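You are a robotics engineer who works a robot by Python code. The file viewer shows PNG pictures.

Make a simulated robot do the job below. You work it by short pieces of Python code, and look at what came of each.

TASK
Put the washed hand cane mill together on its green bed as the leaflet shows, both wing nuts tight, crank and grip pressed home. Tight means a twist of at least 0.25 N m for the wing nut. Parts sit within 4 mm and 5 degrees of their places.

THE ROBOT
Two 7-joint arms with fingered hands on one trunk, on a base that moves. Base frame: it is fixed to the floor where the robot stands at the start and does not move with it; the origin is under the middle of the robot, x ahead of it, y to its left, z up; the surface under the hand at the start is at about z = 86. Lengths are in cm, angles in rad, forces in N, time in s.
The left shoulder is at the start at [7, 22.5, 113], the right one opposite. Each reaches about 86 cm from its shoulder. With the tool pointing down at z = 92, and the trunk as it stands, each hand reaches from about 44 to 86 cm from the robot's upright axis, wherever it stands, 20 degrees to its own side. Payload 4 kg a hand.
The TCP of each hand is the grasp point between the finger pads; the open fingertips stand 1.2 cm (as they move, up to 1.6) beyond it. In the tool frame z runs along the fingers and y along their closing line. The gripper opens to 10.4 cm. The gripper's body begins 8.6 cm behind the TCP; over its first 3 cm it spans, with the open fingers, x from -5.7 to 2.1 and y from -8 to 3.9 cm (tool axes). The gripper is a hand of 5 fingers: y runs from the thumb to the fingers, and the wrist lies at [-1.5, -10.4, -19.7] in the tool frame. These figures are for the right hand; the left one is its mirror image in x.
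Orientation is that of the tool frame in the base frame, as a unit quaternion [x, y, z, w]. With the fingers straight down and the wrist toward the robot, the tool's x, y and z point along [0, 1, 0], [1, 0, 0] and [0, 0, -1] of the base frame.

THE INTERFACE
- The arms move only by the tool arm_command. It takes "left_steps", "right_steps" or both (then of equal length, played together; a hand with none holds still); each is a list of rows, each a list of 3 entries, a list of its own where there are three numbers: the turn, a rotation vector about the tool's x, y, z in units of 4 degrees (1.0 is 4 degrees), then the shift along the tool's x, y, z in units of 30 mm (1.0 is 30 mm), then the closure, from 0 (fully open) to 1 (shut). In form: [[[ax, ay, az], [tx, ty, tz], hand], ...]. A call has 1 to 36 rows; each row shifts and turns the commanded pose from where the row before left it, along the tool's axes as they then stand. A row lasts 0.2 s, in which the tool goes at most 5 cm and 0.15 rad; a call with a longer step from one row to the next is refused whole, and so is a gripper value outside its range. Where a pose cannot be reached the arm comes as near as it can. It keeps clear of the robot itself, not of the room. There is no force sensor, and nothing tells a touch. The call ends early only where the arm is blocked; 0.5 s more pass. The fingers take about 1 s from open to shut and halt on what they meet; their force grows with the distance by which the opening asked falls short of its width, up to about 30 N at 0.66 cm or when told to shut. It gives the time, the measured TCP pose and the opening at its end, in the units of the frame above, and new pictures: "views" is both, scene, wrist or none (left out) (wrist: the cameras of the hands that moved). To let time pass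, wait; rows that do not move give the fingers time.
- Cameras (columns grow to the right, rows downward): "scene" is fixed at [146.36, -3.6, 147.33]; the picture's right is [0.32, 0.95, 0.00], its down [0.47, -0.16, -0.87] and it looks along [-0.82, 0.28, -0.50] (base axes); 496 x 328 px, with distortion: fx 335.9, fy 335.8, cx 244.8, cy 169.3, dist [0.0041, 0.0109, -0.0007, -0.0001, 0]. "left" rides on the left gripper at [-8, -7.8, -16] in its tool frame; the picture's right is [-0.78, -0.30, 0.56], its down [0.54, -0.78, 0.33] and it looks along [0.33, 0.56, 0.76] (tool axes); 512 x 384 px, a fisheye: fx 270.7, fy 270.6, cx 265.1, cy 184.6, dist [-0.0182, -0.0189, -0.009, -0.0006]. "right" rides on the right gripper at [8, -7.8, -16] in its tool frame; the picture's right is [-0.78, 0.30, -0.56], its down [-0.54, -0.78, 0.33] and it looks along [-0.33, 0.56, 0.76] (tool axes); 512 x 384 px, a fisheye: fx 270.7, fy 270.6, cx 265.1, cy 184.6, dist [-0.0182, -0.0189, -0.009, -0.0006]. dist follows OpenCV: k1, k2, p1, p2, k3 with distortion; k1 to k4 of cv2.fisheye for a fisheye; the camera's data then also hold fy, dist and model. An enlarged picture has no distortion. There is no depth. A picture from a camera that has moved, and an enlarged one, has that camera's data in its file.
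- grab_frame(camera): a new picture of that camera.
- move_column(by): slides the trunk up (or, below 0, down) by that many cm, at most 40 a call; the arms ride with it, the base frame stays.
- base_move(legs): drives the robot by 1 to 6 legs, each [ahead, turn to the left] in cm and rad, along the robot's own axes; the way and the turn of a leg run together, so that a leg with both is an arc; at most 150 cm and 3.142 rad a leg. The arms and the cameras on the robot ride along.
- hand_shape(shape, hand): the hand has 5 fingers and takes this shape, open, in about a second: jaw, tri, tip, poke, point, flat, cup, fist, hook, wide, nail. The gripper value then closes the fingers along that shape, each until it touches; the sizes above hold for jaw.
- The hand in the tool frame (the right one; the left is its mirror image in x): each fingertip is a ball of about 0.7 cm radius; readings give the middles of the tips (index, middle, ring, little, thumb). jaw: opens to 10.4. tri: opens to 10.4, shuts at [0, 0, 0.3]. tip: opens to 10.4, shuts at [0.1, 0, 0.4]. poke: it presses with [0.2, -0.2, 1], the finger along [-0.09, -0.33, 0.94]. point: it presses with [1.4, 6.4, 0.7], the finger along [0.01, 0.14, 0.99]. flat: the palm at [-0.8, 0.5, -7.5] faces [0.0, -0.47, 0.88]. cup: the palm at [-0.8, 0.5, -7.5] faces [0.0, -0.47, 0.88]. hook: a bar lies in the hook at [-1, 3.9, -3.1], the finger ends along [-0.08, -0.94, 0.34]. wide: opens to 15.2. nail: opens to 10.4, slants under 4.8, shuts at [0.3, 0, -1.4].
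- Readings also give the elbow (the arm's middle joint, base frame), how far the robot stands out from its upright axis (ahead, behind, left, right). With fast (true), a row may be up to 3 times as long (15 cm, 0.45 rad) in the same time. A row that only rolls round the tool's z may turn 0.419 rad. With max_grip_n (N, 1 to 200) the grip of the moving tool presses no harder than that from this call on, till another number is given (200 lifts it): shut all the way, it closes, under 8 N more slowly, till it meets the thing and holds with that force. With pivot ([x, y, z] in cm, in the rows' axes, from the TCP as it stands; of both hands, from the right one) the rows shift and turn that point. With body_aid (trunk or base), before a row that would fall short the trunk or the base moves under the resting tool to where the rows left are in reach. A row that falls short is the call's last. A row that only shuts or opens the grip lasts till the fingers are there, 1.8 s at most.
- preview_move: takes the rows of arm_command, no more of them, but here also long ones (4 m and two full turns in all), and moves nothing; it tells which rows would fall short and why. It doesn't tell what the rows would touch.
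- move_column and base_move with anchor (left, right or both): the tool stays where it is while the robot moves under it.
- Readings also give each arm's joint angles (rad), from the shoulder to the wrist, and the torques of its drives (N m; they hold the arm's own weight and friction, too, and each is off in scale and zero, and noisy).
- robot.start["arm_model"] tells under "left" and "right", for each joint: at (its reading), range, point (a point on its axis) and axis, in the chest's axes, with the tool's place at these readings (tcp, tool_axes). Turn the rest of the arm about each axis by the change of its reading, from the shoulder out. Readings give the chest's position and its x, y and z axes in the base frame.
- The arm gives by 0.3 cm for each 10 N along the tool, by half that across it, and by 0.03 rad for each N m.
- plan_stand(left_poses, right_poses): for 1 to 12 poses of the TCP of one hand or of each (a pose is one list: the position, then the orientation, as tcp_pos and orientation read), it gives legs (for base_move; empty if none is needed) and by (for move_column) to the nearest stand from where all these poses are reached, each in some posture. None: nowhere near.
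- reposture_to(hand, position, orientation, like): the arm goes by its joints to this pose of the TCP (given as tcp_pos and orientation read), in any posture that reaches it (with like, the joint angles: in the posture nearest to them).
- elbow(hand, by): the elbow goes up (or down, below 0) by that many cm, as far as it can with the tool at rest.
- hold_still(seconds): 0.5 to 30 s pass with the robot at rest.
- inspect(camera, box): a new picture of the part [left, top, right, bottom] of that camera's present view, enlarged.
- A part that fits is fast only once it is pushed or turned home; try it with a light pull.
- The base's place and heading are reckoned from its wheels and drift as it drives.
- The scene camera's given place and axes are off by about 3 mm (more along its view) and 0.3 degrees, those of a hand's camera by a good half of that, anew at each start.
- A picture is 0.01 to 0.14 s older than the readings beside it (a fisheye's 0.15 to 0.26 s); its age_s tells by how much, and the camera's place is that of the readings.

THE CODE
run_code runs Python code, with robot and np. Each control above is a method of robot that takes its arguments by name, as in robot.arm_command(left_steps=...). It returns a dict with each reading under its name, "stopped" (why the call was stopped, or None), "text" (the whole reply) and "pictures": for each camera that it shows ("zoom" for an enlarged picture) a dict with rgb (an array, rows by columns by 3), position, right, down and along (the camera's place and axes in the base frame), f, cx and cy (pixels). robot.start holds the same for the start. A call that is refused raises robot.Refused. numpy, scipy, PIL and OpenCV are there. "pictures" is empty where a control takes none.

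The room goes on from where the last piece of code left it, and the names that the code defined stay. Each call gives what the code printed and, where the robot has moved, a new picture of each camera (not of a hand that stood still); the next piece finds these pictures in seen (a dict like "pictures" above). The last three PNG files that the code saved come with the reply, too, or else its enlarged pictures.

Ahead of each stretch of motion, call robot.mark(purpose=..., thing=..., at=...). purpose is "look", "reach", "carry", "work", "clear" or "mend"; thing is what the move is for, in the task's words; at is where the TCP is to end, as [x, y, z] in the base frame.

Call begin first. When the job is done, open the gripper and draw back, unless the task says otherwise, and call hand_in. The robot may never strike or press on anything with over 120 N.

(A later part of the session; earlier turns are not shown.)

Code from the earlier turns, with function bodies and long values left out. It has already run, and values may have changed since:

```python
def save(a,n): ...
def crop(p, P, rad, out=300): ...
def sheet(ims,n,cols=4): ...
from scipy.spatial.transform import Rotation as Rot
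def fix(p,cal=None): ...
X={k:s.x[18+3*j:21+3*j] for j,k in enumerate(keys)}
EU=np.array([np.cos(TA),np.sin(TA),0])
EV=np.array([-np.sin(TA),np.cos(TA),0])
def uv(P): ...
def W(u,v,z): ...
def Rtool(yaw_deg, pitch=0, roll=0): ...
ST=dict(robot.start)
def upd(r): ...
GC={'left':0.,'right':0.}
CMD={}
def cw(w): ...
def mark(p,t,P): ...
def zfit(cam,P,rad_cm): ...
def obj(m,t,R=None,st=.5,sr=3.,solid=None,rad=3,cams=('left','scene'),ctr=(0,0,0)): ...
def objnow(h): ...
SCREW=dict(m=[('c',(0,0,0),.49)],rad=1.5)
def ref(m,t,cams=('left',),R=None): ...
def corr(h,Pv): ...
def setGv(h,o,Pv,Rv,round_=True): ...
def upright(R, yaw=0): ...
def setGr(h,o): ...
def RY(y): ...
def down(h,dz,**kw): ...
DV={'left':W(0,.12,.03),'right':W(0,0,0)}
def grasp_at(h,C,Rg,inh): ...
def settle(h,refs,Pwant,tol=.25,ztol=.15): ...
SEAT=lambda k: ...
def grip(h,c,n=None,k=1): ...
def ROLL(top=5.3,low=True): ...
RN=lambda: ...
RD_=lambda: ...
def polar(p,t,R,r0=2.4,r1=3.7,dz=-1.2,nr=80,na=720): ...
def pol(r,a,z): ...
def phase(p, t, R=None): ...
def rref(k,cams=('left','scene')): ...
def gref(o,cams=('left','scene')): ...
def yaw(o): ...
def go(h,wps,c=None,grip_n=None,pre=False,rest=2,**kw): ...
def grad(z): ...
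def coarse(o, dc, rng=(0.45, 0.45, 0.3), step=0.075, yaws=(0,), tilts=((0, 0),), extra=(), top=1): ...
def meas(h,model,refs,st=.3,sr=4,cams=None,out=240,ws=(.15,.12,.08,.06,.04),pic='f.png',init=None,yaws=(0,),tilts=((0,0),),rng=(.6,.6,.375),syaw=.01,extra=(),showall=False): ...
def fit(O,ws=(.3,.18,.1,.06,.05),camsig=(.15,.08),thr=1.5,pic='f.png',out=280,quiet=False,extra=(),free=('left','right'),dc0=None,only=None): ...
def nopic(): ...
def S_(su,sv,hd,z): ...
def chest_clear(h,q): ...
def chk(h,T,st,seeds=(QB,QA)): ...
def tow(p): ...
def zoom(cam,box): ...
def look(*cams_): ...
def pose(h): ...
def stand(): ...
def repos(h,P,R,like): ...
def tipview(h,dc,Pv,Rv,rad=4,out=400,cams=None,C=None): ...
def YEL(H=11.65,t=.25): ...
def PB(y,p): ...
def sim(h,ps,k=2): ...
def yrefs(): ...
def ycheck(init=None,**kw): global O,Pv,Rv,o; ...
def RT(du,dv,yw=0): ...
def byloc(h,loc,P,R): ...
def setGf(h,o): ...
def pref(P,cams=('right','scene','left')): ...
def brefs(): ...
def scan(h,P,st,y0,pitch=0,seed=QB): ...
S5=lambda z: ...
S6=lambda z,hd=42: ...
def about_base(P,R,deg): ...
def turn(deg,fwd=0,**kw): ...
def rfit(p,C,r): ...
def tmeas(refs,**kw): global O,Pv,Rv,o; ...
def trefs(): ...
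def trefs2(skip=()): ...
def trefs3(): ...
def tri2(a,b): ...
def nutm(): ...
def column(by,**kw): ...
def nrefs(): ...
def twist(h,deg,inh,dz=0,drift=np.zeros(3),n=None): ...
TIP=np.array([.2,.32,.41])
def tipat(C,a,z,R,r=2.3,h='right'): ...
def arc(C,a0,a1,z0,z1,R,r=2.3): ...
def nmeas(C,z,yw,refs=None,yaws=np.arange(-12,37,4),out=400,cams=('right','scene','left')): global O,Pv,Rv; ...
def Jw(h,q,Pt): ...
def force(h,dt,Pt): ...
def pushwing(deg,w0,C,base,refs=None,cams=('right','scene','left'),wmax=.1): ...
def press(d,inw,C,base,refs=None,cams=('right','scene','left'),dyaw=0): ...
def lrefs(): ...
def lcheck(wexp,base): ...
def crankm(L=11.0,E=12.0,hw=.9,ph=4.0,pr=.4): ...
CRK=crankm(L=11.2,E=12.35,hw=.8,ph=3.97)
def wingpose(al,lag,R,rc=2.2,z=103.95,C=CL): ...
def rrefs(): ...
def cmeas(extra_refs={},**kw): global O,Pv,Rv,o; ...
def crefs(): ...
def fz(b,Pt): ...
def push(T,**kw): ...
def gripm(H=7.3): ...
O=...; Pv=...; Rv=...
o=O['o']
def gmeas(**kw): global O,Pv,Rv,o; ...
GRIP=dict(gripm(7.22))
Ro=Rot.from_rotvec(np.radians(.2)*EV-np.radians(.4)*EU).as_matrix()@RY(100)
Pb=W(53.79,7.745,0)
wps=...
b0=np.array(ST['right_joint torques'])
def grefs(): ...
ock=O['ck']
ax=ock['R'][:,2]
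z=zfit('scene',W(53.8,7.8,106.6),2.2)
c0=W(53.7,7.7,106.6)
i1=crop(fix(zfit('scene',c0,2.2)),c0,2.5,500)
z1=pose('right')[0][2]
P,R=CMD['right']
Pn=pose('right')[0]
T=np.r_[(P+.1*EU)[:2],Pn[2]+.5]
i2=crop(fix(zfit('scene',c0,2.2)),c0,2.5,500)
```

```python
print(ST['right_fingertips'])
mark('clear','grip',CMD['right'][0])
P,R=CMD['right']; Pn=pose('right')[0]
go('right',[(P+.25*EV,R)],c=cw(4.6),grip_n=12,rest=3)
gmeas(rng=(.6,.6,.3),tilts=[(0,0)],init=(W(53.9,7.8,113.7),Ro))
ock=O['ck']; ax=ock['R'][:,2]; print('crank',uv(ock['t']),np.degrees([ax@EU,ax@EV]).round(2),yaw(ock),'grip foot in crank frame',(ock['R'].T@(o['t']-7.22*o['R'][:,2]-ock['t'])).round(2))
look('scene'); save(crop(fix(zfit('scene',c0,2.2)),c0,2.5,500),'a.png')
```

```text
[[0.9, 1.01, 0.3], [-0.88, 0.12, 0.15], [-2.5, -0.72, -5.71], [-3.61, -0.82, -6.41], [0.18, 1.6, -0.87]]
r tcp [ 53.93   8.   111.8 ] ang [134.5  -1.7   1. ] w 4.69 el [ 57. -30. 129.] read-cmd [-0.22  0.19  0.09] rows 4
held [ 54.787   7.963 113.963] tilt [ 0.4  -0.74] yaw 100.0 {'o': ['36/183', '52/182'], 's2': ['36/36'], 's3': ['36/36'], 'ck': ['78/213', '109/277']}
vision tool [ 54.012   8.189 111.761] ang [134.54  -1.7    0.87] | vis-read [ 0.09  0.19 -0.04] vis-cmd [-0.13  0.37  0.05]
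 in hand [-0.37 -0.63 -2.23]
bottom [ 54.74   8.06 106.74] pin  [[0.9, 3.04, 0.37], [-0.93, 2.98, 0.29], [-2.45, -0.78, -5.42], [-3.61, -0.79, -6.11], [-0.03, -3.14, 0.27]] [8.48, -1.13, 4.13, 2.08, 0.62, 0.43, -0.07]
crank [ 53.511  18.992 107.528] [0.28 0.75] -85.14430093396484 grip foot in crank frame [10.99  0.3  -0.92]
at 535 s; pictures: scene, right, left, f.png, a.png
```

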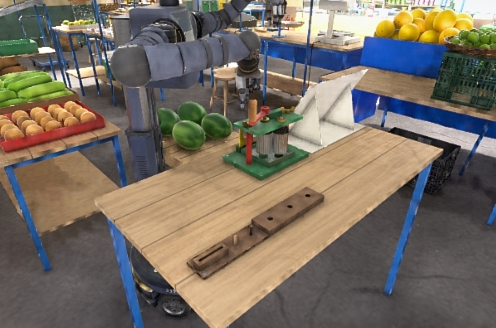

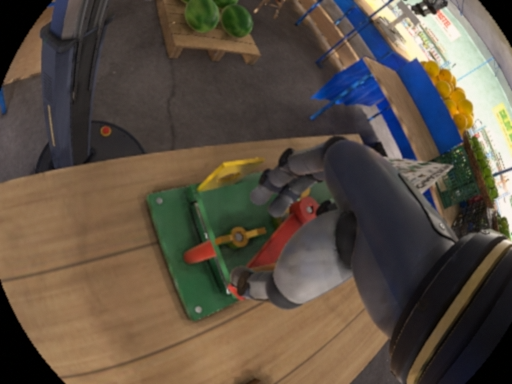

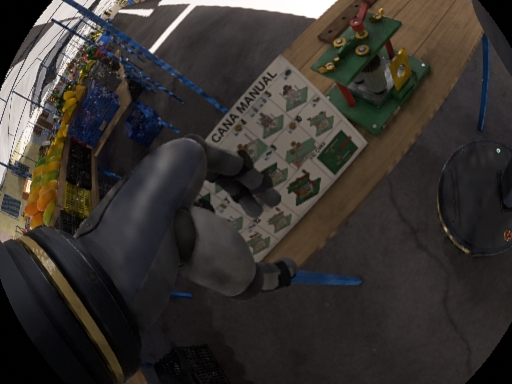

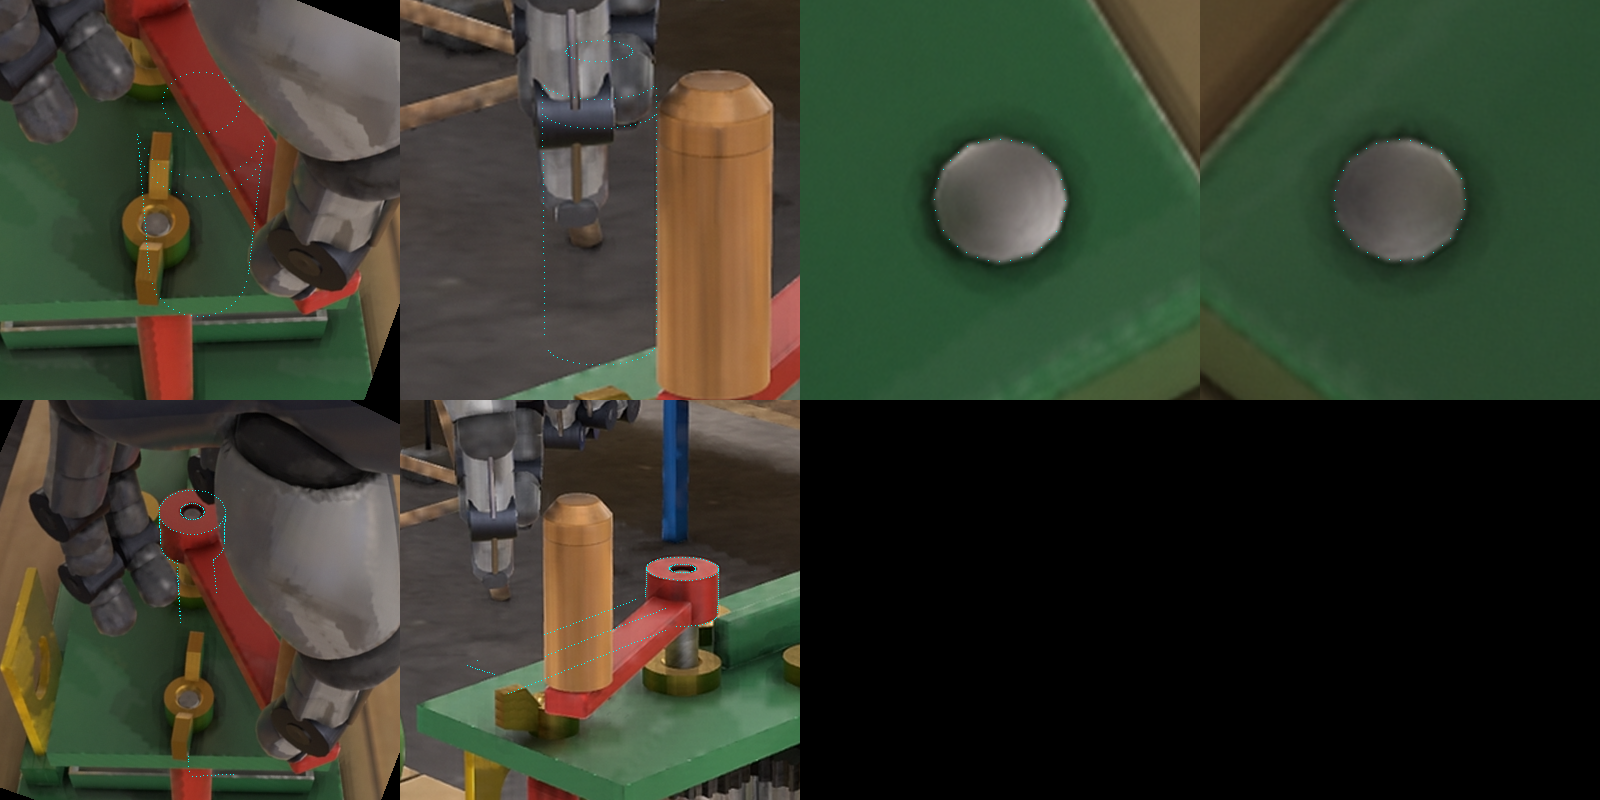

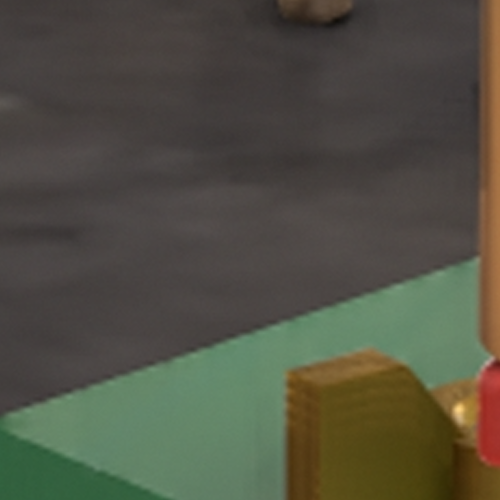

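```python
CRK2=dict(CRK,m=[f for f in CRK['m'] if not(f[0]=='s' and f[2]==.4) and not(f[0]=='c' and f[1][0]>5)]+[(f[0],(11.2,0,f[1][2]+6.2),*f[2:]) if f[0]=='c' else ('s',(11.2,0),f[2],f[3]+6.2,f[4]+6.2) for f in GRIP['m']],solid=CRK['solid']+[((11.2,0),1.3,-1.02,5.48),((11.2,0),.8,5.48,6.2)],rad=8.5,ctr=(5.6,0,2))
def kmeas(yw,yaws=np.arange(-6,7,2),cams=('right','scene','left'),out=480,**kw):
    global O,o,Pv,Rv
    r={k:v for k,v in crefs().items() if k!='nR'}; r['s3r']=ref(SCREW,X['s3'],('right',))
    O,Pv,Rv=meas('right',CRK2,r,init=(W(53.53,18.98,107.51),RY(yw)),st=.08,sr=1,syaw=4,cams=cams,out=out,rng=(.075,.075,.075),yaws=yaws,**kw); o=O['o']
    print('grip top',uv(o['t']+o['R']@[11.2,0,6.2]).round(2))
kmeas(-67,yaws=np.arange(-8,9,1.))
```

```text
held [ 53.468  19.005 107.541] tilt [-0.32  0.21] yaw -67.2 {'o': ['109/452', '233/448', '170/477'], 's4': ['36/36'], 's3': ['36/36'], 's2': ['36/36'], 'bN': ['123/146'], 'nL': ['172/245'], 's3r': ['36/36']}
vision tool [ 53.888   8.225 111.763] ang [134.4   -1.43   0.78] | vis-read [-0.04  0.22 -0.04] vis-cmd [-0.26  0.41  0.05]
 in hand [-7.28  7.88  4.38]
grip top [ 57.78   8.71 113.8 ]
at 535 s; pictures: f.png
```

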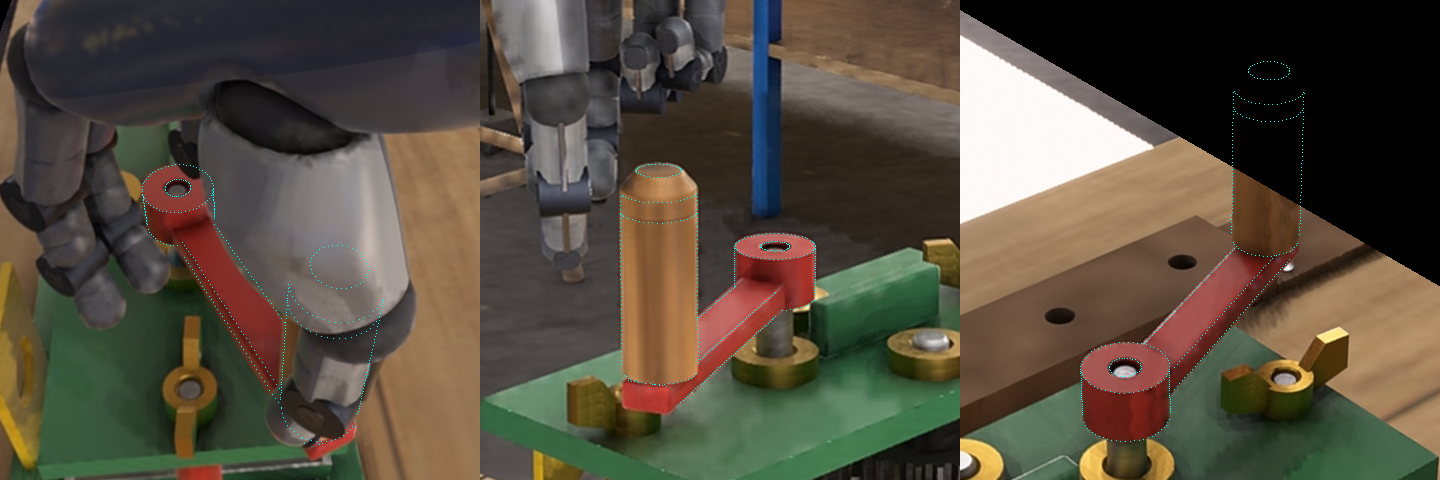

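```python
gt=o['t']+o['R']@[11.2,0,6.2]; DV['right']=W(-.1,.2,.08)-W(0,0,0); Rp=Rtool(135)
T=grasp_at('right',gt,Rp,(0,0,1.7)); P,R=CMD['right']
mark('mend','grip',T-[0,0,1])
go('right',[(P+[0,0,3.9],R),(T+[0,0,.3],Rp)],c=cw(2.5),cspan=(.5,1),vmax=1.8,rc=1.2,rest=0,grip_n=200)
grip('right',1,200,k=1); b0=np.array(ST['right_joint torques'])
kmeas(-67.2,yaws=(-2,-1,0,1,2)); gt=o['t']+o['R']@[11.2,0,6.2]; print('grip top in hand',(Rv.T@(gt-Pv)).round(2),ST['right_fingertips'])
```

```text
r tcp [ 57.64   8.63 115.74] ang [134.7  -0.2   0.3] w 2.75 el [ 59. -28. 130.] read-cmd [-0.24  0.12  0.02] rows 7
r grip w 0.0 tips [[0.87, 0.19, 0.35], [-0.96, 0.09, 0.39], [0.01, -0.1, 0.14]] read-cmd [-0.27  0.1   0.02]
held [ 53.467  19.017 107.542] tilt [-0.22  0.21] yaw -67.2 {'o': ['142/437', '227/448', '180/477'], 's4': ['36/36'], 's3': ['35/36'], 's2': ['36/36'], 'bN': ['131/146'], 'nL': ['175/245'], 's3r': ['36/36']}
vision tool [ 57.574   8.735 115.854] ang [134.73  -0.05   0.26] | vis-read [-0.04  0.13  0.11] vis-cmd [-0.31  0.23  0.13]
 in hand [-4.3  10.16  8.36]
grip top [ 57.78   8.71 113.8 ]
grip top in hand [-0.12 -0.17  2.06] [[0.87, 0.19, 0.35], [-0.96, 0.09, 0.39], [-2.48, -0.68, -5.81], [-3.6, -0.82, -6.35], [0.01, -0.1, 0.14]]
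at 539 s; pictures: scene, right, f.png
```

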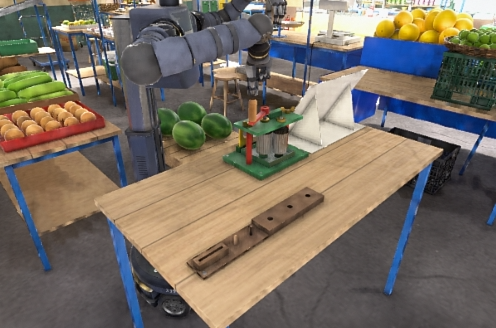

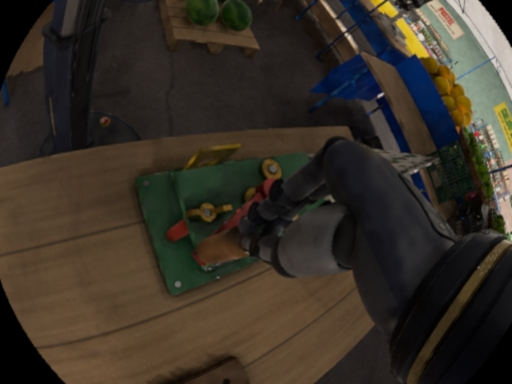

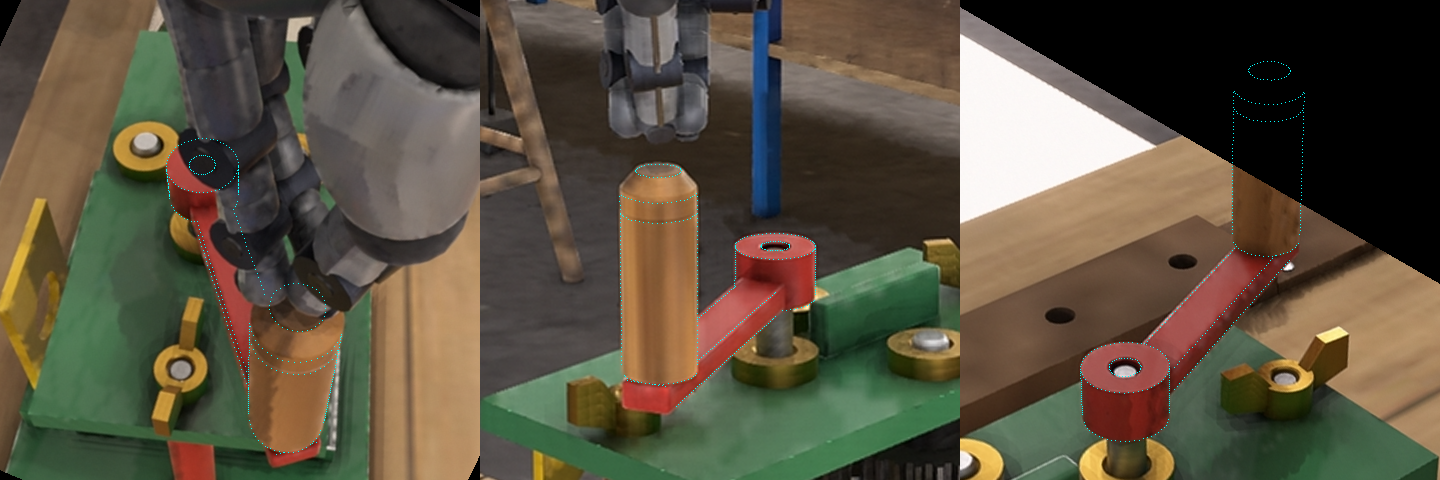

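```python
P,R=CMD['right']; P0=P+R@np.array([-.08,-.2,0]); Dc=o['t'].copy(); off=P0-gt; off[2]=0
zc=P[2]-1.16-.65
def gpos(a,z): return (np.r_[(Dc+11.2*(np.cos(np.radians(a))*EU+np.sin(np.radians(a))*EV)+off)[:2],z],R)
wps=[(P0-[0,0,.5],R),gpos(-67.2,zc)]+[gpos(a,zc) for a in np.linspace(-67.2,-89.5,5)[1:]]
mark('work','crank',wps[-1][0])
push_=lambda w,**kw: go('right',w,**kw)
go('right',wps,vmax=.6,rc=.2)
fz(b0,CMD['right'][0])
kmeas(-89.5,yaws=np.arange(-3,24,1.)); gt=o['t']+o['R']@[11.2,0,6.2]; print('grip top in hand',(Rv.T@(gt-Pv)).round(2),ST['right_fingertips'])
```

```text
r tcp [ 53.66   7.6  114.07] ang [134.6  -0.2   0.2] w 0.0 el [ 57. -29. 129.] read-cmd [-0.21  0.07  0.16] rows 15
force u,v,z [-0.1  0.5 -1.2] res [-0.71  0.22  0.18 -0.13  0.13  0.01 -0.04]
held [ 53.546  19.078 107.566] tilt [0.22 0.38] yaw -73.4 {'o': ['94/448', '217/453', '202/477'], 's4': ['36/36'], 's3': ['36/36'], 's2': ['36/36'], 'bN': ['128/146'], 'nL': ['171/245'], 's3r': ['36/36']}
vision tool [ 53.632   7.703 114.166] ang [134.64   0.12   0.01] | vis-read [-0.02  0.11  0.1 ] vis-cmd [-0.24  0.18  0.25]
 in hand [-7.92  8.16  6.6 ]
grip top [ 56.78   8.39 113.83]
grip top in hand [-2.72 -1.72  0.35] [[0.81, -0.18, 0.17], [-1.0, -0.78, -0.22], [-2.48, -0.38, -6.55], [-3.7, -0.63, -6.97], [-0.02, 1.13, -0.34]]
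at 543 s; pictures: scene, right, f.png
```

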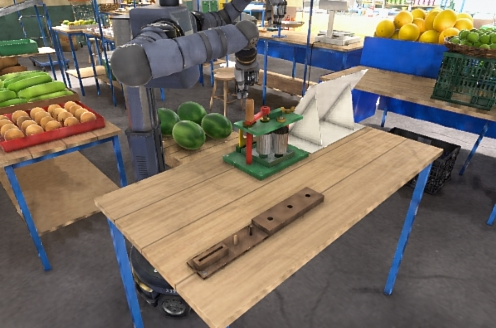

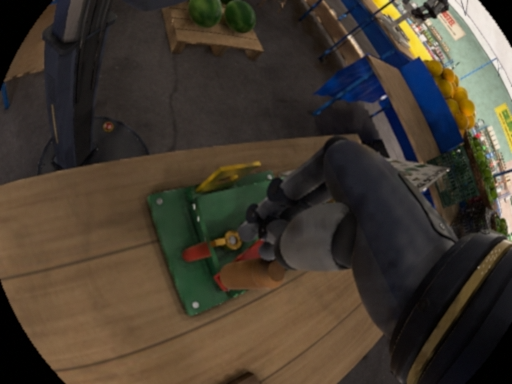

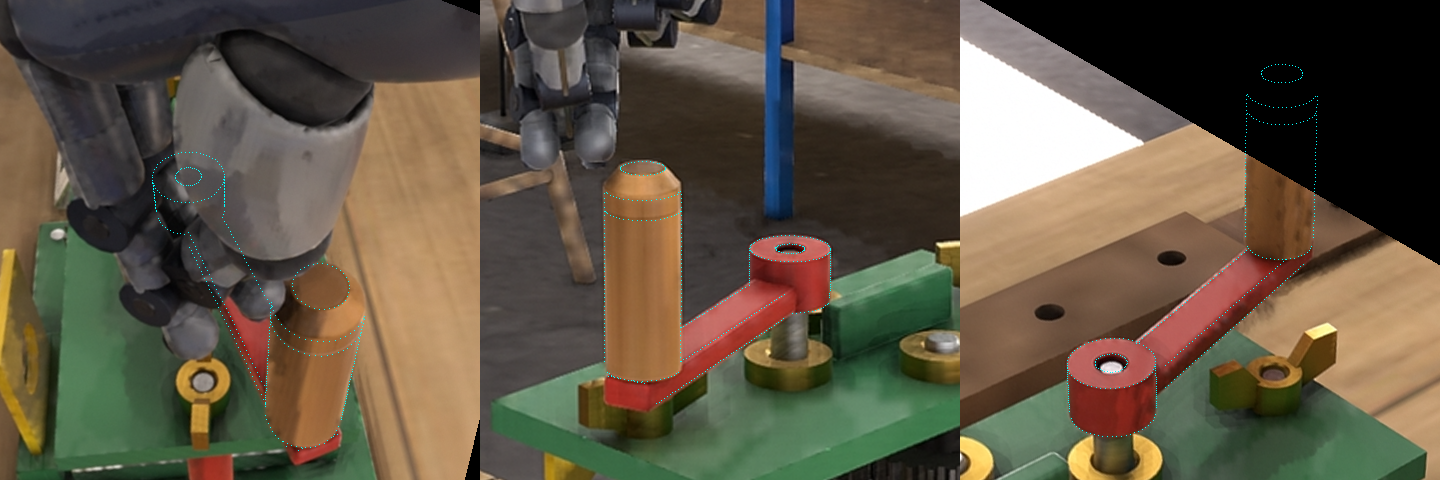

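```python
P,R=CMD['right']; d=Rv.T@(gt-Pv)-np.array([0,.08,-2.2]); T=P+R@d
mark('mend','grip',T)
grip('right',cw(5.4),12,k=1)
go('right',[(P+R@np.array([d[0]*.25,d[1],0]),R),(P+R@np.array([d[0],d[1],d[2]*.4]),R),(T,R)],c=cw(4.2),cspan=(.65,1),vmax=1.4,rc=.8)
kmeas(-73.4,yaws=(-2,-1,0,1,2)); gt=o['t']+o['R']@[11.2,0,6.2]; print('grip top in hand',(Rv.T@(gt-Pv)).round(2),ST['right_fingertips'])
```

```text
r grip w 5.33 tips [[0.77, 3.36, 0.44], [-0.9, 3.33, 0.4], [-0.02, -3.55, 0.29]] read-cmd [-0.21  0.07  0.16]
r tcp [ 56.73   8.35 111.44] ang [134.6  -0.2   0.2] w 4.24 el [ 58. -29. 129.] read-cmd [-0.33  0.17  0.07] rows 9
held [ 53.589  19.046 107.54 ] tilt [-0.03  0.28] yaw -73.4 {'o': ['140/422', '195/453', '177/477'], 's4': ['36/36'], 's3': ['36/36'], 's2': ['36/36'], 'bN': ['129/146'], 'nL': ['166/245'], 's3r': ['36/36']}
vision tool [ 56.828   8.395 111.571] ang [134.68   0.04   0.11] | vis-read [0.1  0.05 0.13] vis-cmd [-0.23  0.22  0.2 ]
 in hand [-5.18  9.85  4.05]
grip top [ 56.79   8.35 113.79]
grip top in hand [ 0.05 -0.01 -2.22] [[0.79, 2.84, 0.4], [-0.86, 2.77, 0.32], [-2.49, -0.7, -5.63], [-3.58, -0.82, -6.21], [0.04, -2.82, 0.31]]
at 546 s; pictures: scene, right, f.png
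```

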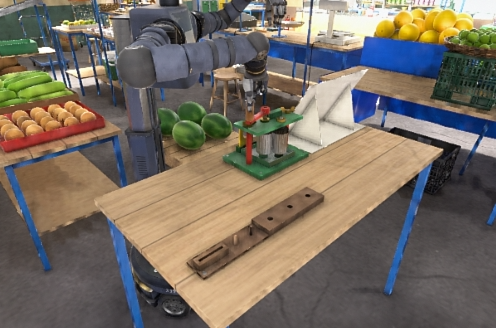

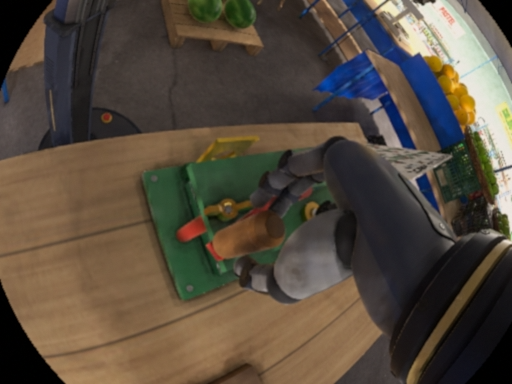

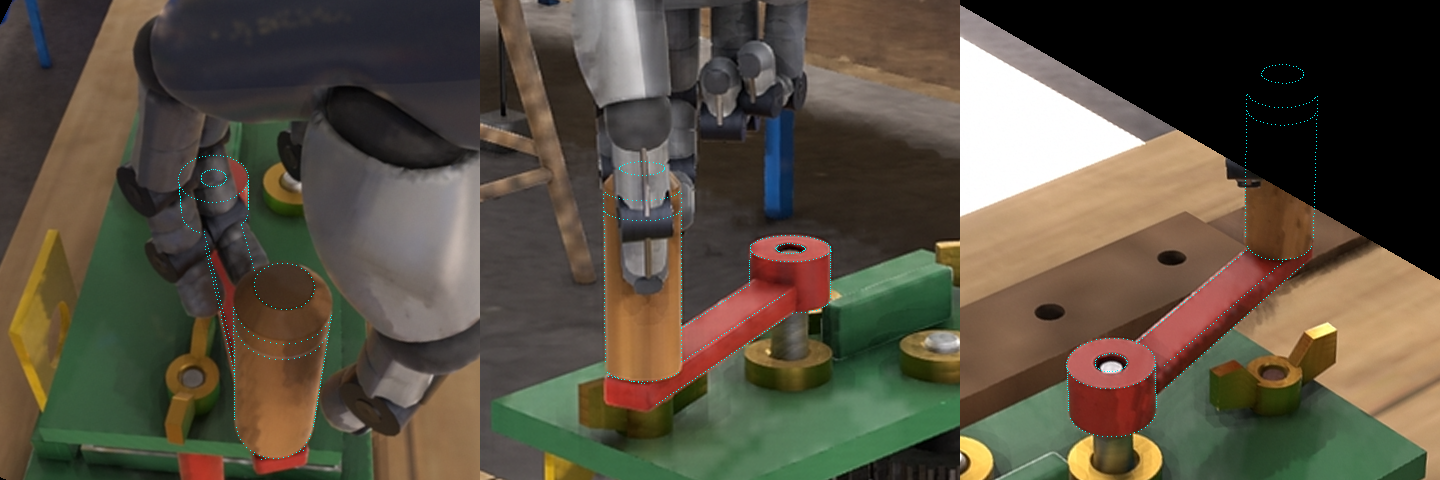

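```python
b0=np.array(ST['right_joint torques'])
grip('right',1,11,k=2)
P,R=CMD['right']; Dc=o['t'].copy(); off=P-gt; off[2]=0
wps=[gpos(a,P[2]) for a in np.linspace(-73.4,-90,4)[1:]]
mark('work','crank',wps[-1][0])
go('right',wps,vmax=.8,rc=.3,rest=1); fz(b0,CMD['right'][0]); b1=np.array(ST['right_joint torques'])
look('scene'); c0=W(53.55,7.8,106.6); i1=crop(fix(zfit('scene',c0,2.2)),c0,2.5,500); z1=pose('right')[0][2]
P,R=CMD['right']; mark('work','grip',P+[0,0,.5])
go('right',[(P+[0,0,.55],R)],vmax=.4,rest=1); fz(b1,CMD['right'][0])
look('scene'); i2=crop(fix(zfit('scene',c0,2.2)),c0,2.5,500); print('tcp rose',pose('right')[0][2]-z1)
sheet([i1,i2],'a.png',2)
kmeas(-90,yaws=np.arange(-3,8,1.)); gt=o['t']+o['R']@[11.2,0,6.2]; print('grip top in hand',(Rv.T@(gt-Pv)).round(2),ST['right_fingertips'])
```

```text
r grip w 2.07 tips [[0.86, 1.59, 0.39], [-0.82, 1.52, 0.28], [0.0, -1.78, 0.35]] read-cmd [-0.34  0.16  0.12]
r tcp [ 53.8    7.76 111.47] ang [134.5  -0.    0.2] w 1.85 el [ 57. -30. 129.] read-cmd [-0.06  0.09  0.1 ] rows 8
force u,v,z [-2.   3.1 -4.7] res [-0.67 -0.21  0.31 -0.11  0.03 -0.03  0.01]
r tcp [ 53.6    7.76 111.94] ang [134.6  -0.1   0.3] w 1.85 el [ 57. -30. 129.] read-cmd [-0.26  0.08  0.02] rows 5
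force u,v,z [ 2.3 -1.7  2.1] res [-0.02 -0.1  -0.33 -0.4   0.23 -0.02 -0.02]
tcp rose 0.4700000000000131
held [ 53.535  19.001 107.516] tilt [-0.43  1.  ] yaw -88.4 {'o': ['120/367', '230/459', '193/478'], 's4': ['36/36'], 's3': ['36/36'], 's2': ['36/36'], 'bN': ['126/146'], 'nL': ['176/244'], 's3r': ['36/36']}
vision tool [ 53.669   7.899 112.148] ang [134.72   0.09   0.19] | vis-read [0.07 0.14 0.21] vis-cmd [-0.19  0.22  0.23]
 in hand [-7.7   7.98  4.67]
grip top [ 53.81   7.92 113.91]
grip top in hand [-0.12 -0.08 -1.76] [[0.89, 1.45, 0.37], [-0.93, 1.49, 0.36], [-2.5, -0.59, -6.57], [-3.76, -0.48, -7.03], [-0.34, -1.65, 0.24]]
at 551 s; pictures: scene, right, a.png, f.png
```

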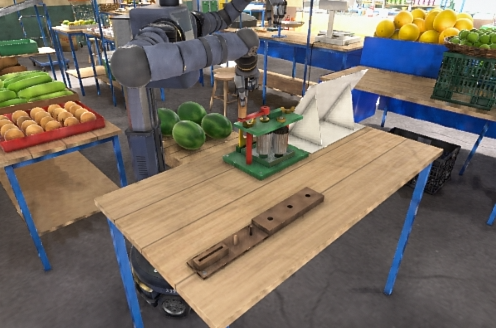

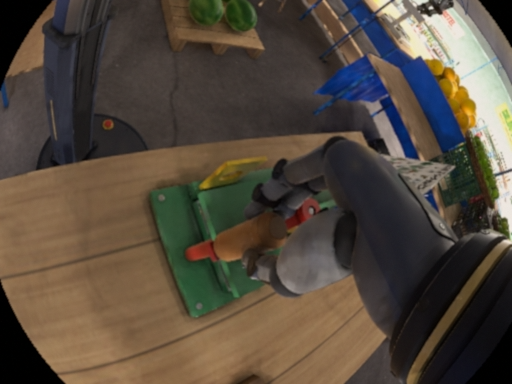

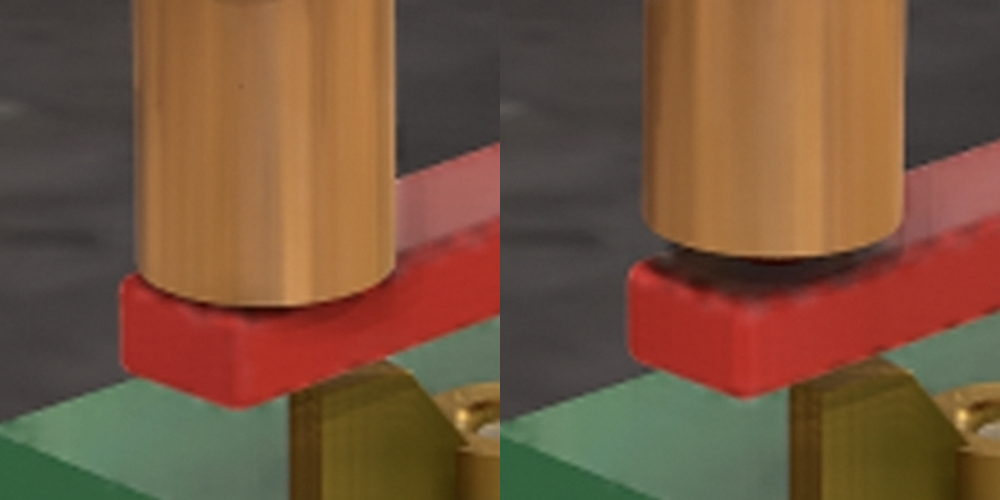

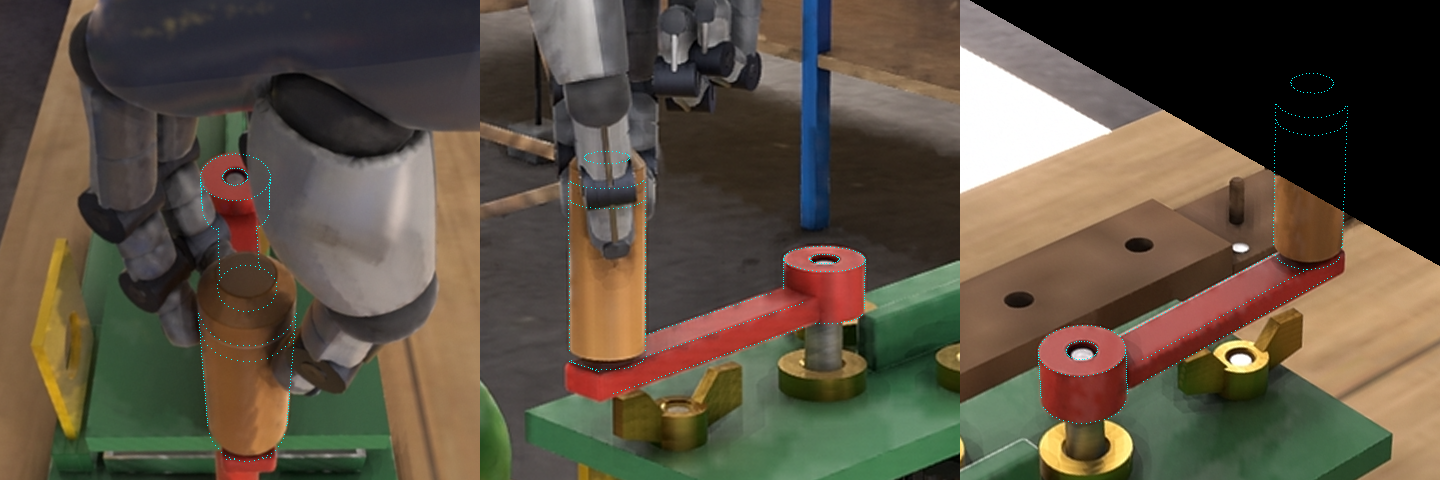

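```python
P,R=CMD['right']
mark('mend','grip',W(53.7,7.8,114.8))
go('right',[(P-[0,0,.5]-.1*EU,R)],vmax=.5,rest=0)
grip('right',cw(4.2),k=1)
DV['right']=W(-.2,.2,.15)-W(0,0,0); Rp=Rtool(135,17,-4)
gt=W(53.72,7.82,113.75); T=gt+[0,0,.7+1.9]-Rp@TIP-DV['right']
P,R=CMD['right']
wps=[(P+[0,0,4],R),(T,Rp)]
ps=go('right',wps,pre=True,vmax=2,rc=1); sim('right',ps)
go('right',wps,vmax=2,rc=1,rest=0,grip_n=200)
upd(robot.hand_shape(shape='poke',hand='right')); GC['right']=0
kmeas(-89,yaws=np.arange(-3,4,1.)); gt=o['t']+o['R']@[11.2,0,6.2]
tp=Pv+Rv@np.array(ST['right_fingertips'][0]); print('tip - grip top',uv(tp)-uv(gt),ST['right_fingertips'],ST['right_joint torques'])
c1=gt+[0,0,1.5]; sheet([crop(fix(zfit(c,c1,3.5)),c1,3.5,450) for c in('scene','right')],'a.png',2)
```

```text
r tcp [ 53.48   7.87 111.57] ang [134.6  -0.    0.2] w 1.89 el [ 57. -30. 129.] read-cmd [-0.27  0.2   0.15] rows 3
r grip w 4.26 tips [[0.81, 2.83, 0.43], [-0.86, 2.75, 0.46], [0.01, -2.88, 0.21]] read-cmd [-0.23  0.26  0.03]
9 every row is in reach
min margin (np.float64(0.28), np.int64(4), array([ 54.,   8., 112.])) min clearance ('cpin', np.float64(6.0), array([ 54.,   8., 112.])) end q [ 1.5   1.64 -1.38  2.15  2.48 -1.21 -1.25] el [ 54. -32. 129.]
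r tcp [ 54.16   7.52 116.64] ang [135.  -9.  15.] w 4.28 el [ 54. -33. 130.] read-cmd [-0.18  0.09  0.13] rows 7
held [ 53.565  18.915 107.516] tilt [0.01 0.47] yaw -89.3 {'o': ['158/371', '228/460', '181/478'], 's4': ['36/36'], 's3': ['36/36'], 's2': ['36/36'], 'bN': ['128/146'], 'nL': ['174/245'], 's3r': ['36/36']}
vision tool [ 54.317   7.838 116.724] ang [135.02  -8.84  14.8 ] | vis-read [0.16 0.32 0.08] vis-cmd [-0.03  0.4   0.21]
 in hand [-6.46  5.3  11.76]
grip top [ 53.7    7.77 113.81]
tip - grip top [0.151 0.46  2.584] [[0.09, 0.48, 0.49], [-0.89, -0.34, -4.45], [-2.47, -0.67, -4.96], [-3.79, -0.95, -5.53], [1.12, -0.02, -3.86]] [6.71, 0.15, 4.16, 1.95, 0.74, 0.42, -0.13]
at 557 s; pictures: scene, right, f.png, a.png
```

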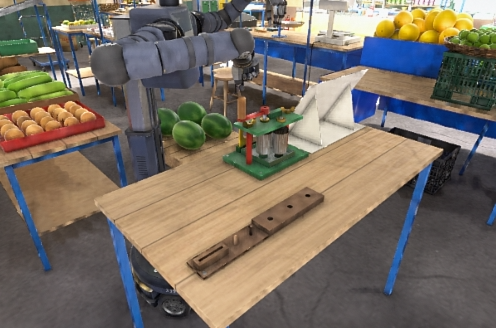

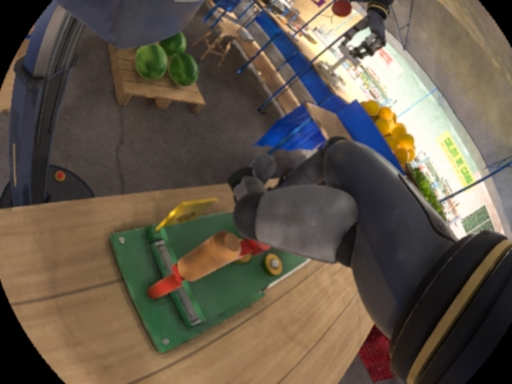

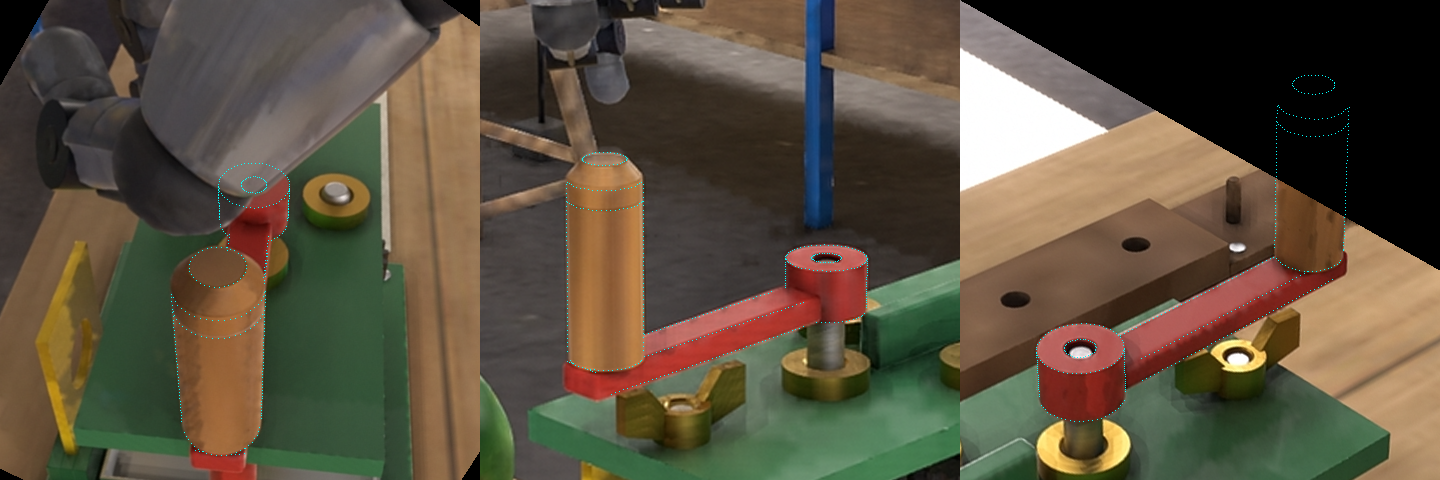

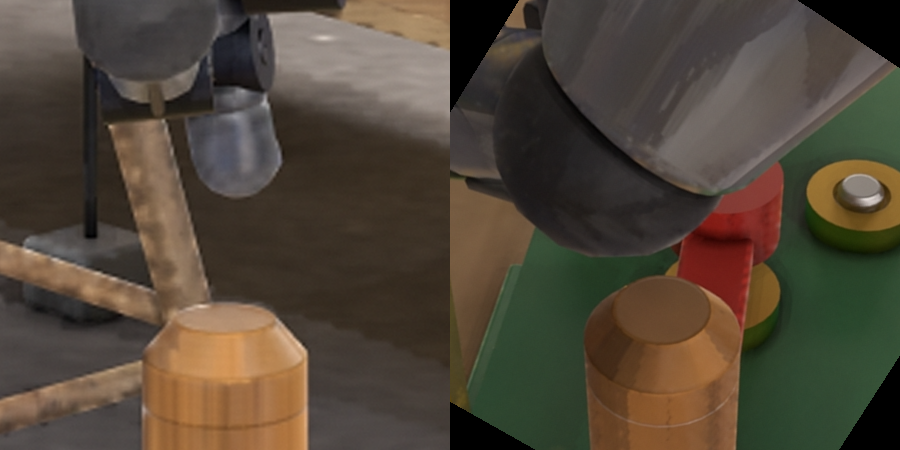

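```python
P,R=CMD['right']; b0=np.array(ST['right_joint torques']); Rq=Rtool(135,17,4)
tipc=P+R@TIP-.03*EU-.27*EV
wps=[(tipc-[0,0,1.3]-Rq@TIP,Rq),(tipc-[0,0,1.88+.95]-Rq@TIP,Rq)]
mark('work','grip',wps[-1][0])
go('right',wps,vmax=.6,rc=.3,endslow=.5)
fz(b0,CMD['right'][0]); print(ST['right_fingertips'])
look('scene','right'); c1=gt+[0,0,1]; c0=W(53.6,7.8,106.6)
sheet([crop(fix(zfit(c,c1,3.5)),c1,3.5,450) for c in('scene','right')]+[crop(fix(zfit('scene',c0,2.2)),c0,2.5,450)],'a.png',3)
```

```text
r tcp [ 54.01   7.27 114.24] ang [134.6 -14.5   9.2] w 0.0 el [ 56. -31. 129.] read-cmd [-0.34  0.06  0.59] rows 11
force u,v,z [  0.4   2.4 -11. ] res [ 0.87 -0.2   0.17  0.33 -0.23 -0.07 -0.03]
[[0.3, -0.17, 0.26], [-0.85, -0.44, -4.79], [-2.52, -0.73, -5.51], [-3.7, -0.92, -6.06], [0.52, -0.44, -4.1]]
at 559 s; pictures: scene, right, a.png
```

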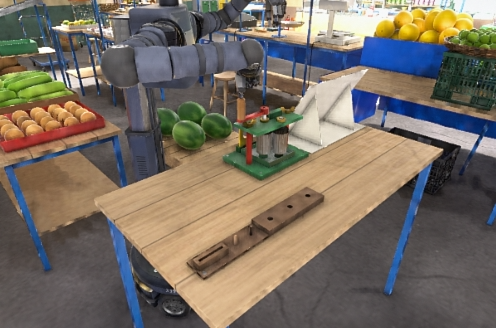

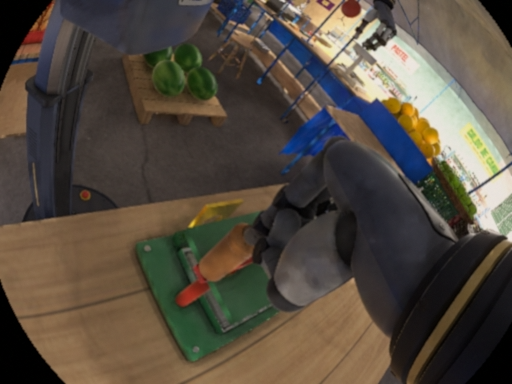

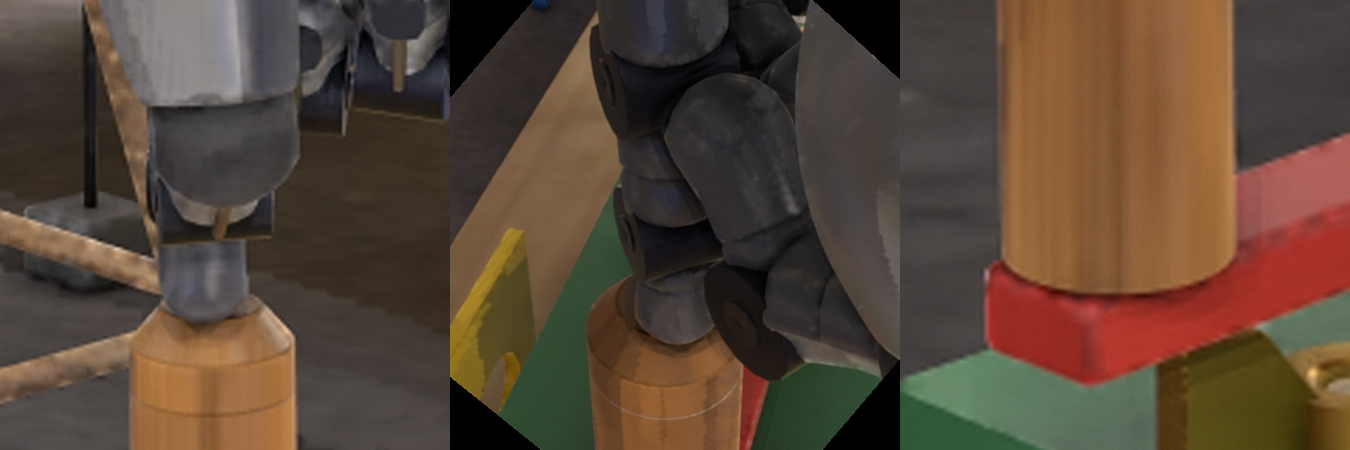

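```python
P,R=CMD['right']
push((P-[0,0,1.15]+.1*EU-.1*EV,R),vmax=.4)
fz(b0,CMD['right'][0]); print(ST['right_fingertips'])
look('scene','right')
sheet([crop(fix(zfit(c,c1,3.5)),c1,3.5,450) for c in('scene','right')]+[crop(fix(zfit('scene',c0,2.2)),c0,2.5,450)],'a.png',3)
```

```text
r tcp [ 54.07   6.98 114.22] ang [134.6 -14.8   9.6] w 0.0 el [ 56. -31. 129.] read-cmd [-0.38 -0.13  1.72] rows 7
short: clock: 561.3
left_tcp_pos: [-5.49, 60.41, 129.19]
left_orientation: [0.665, 0.747, 0.002, 0.001]
left_grip_width: 3.82
left_shape: tri
left_fingertips: [[-0.86, 2.69, 0.39], [0.81, 2.73, 0.4], 
force u,v,z [  0.5   5.8 -32.2] res [ 1.09  0.72  0.12  0.67 -0.24 -0.01 -0.11]
[[0.29, -0.1, 0.2], [-0.85, -0.44, -4.79], [-2.52, -0.73, -5.51], [-3.7, -0.92, -6.06], [0.52, -0.44, -4.1]]
at 561 s; pictures: scene, a.png
```

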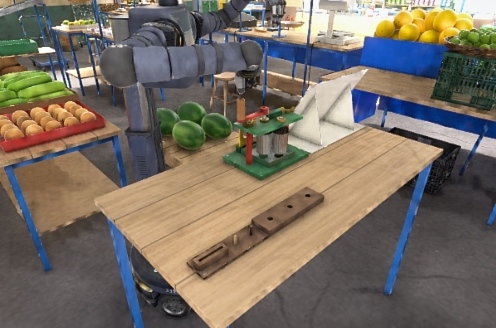

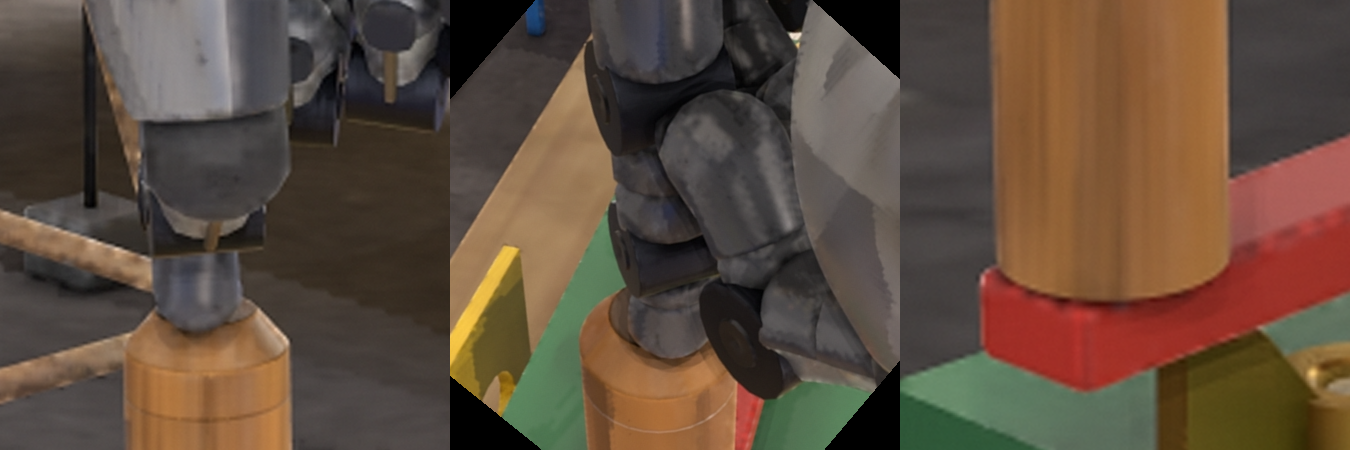

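```python
P,R=CMD['right']; Pn=pose('right')[0]
DV['right']=W(-.2,.2,.15)-W(0,0,0); Rp=Rtool(135); gt=W(53.68,7.8,113.78)
Tg=grasp_at('right',gt,Rp,(0,.08,-2.2))
mark('work','grip',Tg)
go('right',[(np.r_[(P-.1*EU+.1*EV)[:2],Pn[2]+.6],R),(Tg+[0,0,5],Rp)],vmax=1.6,rc=.6,rest=0)
upd(robot.hand_shape(shape='tri',hand='right')); GC['right']=0
kmeas(-89.5,yaws=np.arange(-4,5,1.),pic='g.png'); gt=o['t']+o['R']@[11.2,0,6.2]; print('grip top in hand',(Rv.T@(gt-Pv)).round(2))
P,R=CMD['right']; T=P+R@(Rv.T@(gt-Pv)-np.array([0,.08,-2.2]))
go('right',[(T+[0,0,3],R),(T,R)],c=cw(4.0),vmax=1.6,rc=1)
kmeas(yaw(o),yaws=(-1,0,1)); gt=o['t']+o['R']@[11.2,0,6.2]; print('grip top in hand',(Rv.T@(gt-Pv)).round(2),ST['right_fingertips'])
```

```text
r tcp [ 53.59   7.62 116.61] ang [134.7   0.1   0.1] w 0.0 el [ 57. -29. 130.] read-cmd [-0.35  0.07  0.18] rows 7
held [ 53.523  19.007 107.527] tilt [-0.06  0.12] yaw -89.3 {'o': ['213/382', '236/460', '186/478'], 's4': ['36/36'], 's3': ['36/36'], 's2': ['36/36'], 'bN': ['128/146'], 'nL': ['171/245'], 's3r': ['36/36']}
vision tool [ 53.658   7.751 116.706] ang [134.93  -0.07   0.2 ] | vis-read [0.04 0.12 0.14] vis-cmd [-0.28  0.21  0.28]
 in hand [-7.84  8.03  9.22]
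grip top [ 53.65   7.82 113.75]
grip top in hand [-0.04  0.05  2.95]
r tcp [ 53.74   7.75 111.28] ang [134.7  -0.    0.1] w 3.58 el [ 57. -30. 129.] read-cmd [-0.25  0.2   0.  ] rows 8
held [ 53.535  19.001 107.521] tilt [0.24 0.08] yaw -89.4 {'o': ['156/367', '214/460', '195/478'], 's4': ['36/36'], 's3': ['36/36'], 's2': ['36/36'], 'bN': ['128/146'], 'nL': ['175/245'], 's3r': ['36/36']}
vision tool [ 53.807   7.796 111.356] ang [134.77   0.16   0.1 ] | vis-read [0.07 0.05 0.08] vis-cmd [-0.18  0.25  0.08]
 in hand [-7.69  8.15  3.86]
grip top [ 53.67   7.81 113.74]
grip top in hand [ 0.08  0.1  -2.38] [[0.76, 2.33, 0.31], [-0.87, 2.3, 0.28], [-2.49, -0.75, -5.53], [-3.61, -0.87, -6.32], [0.12, -2.15, 0.26]]
at 568 s; pictures: scene, right, left, g.png, f.png
```

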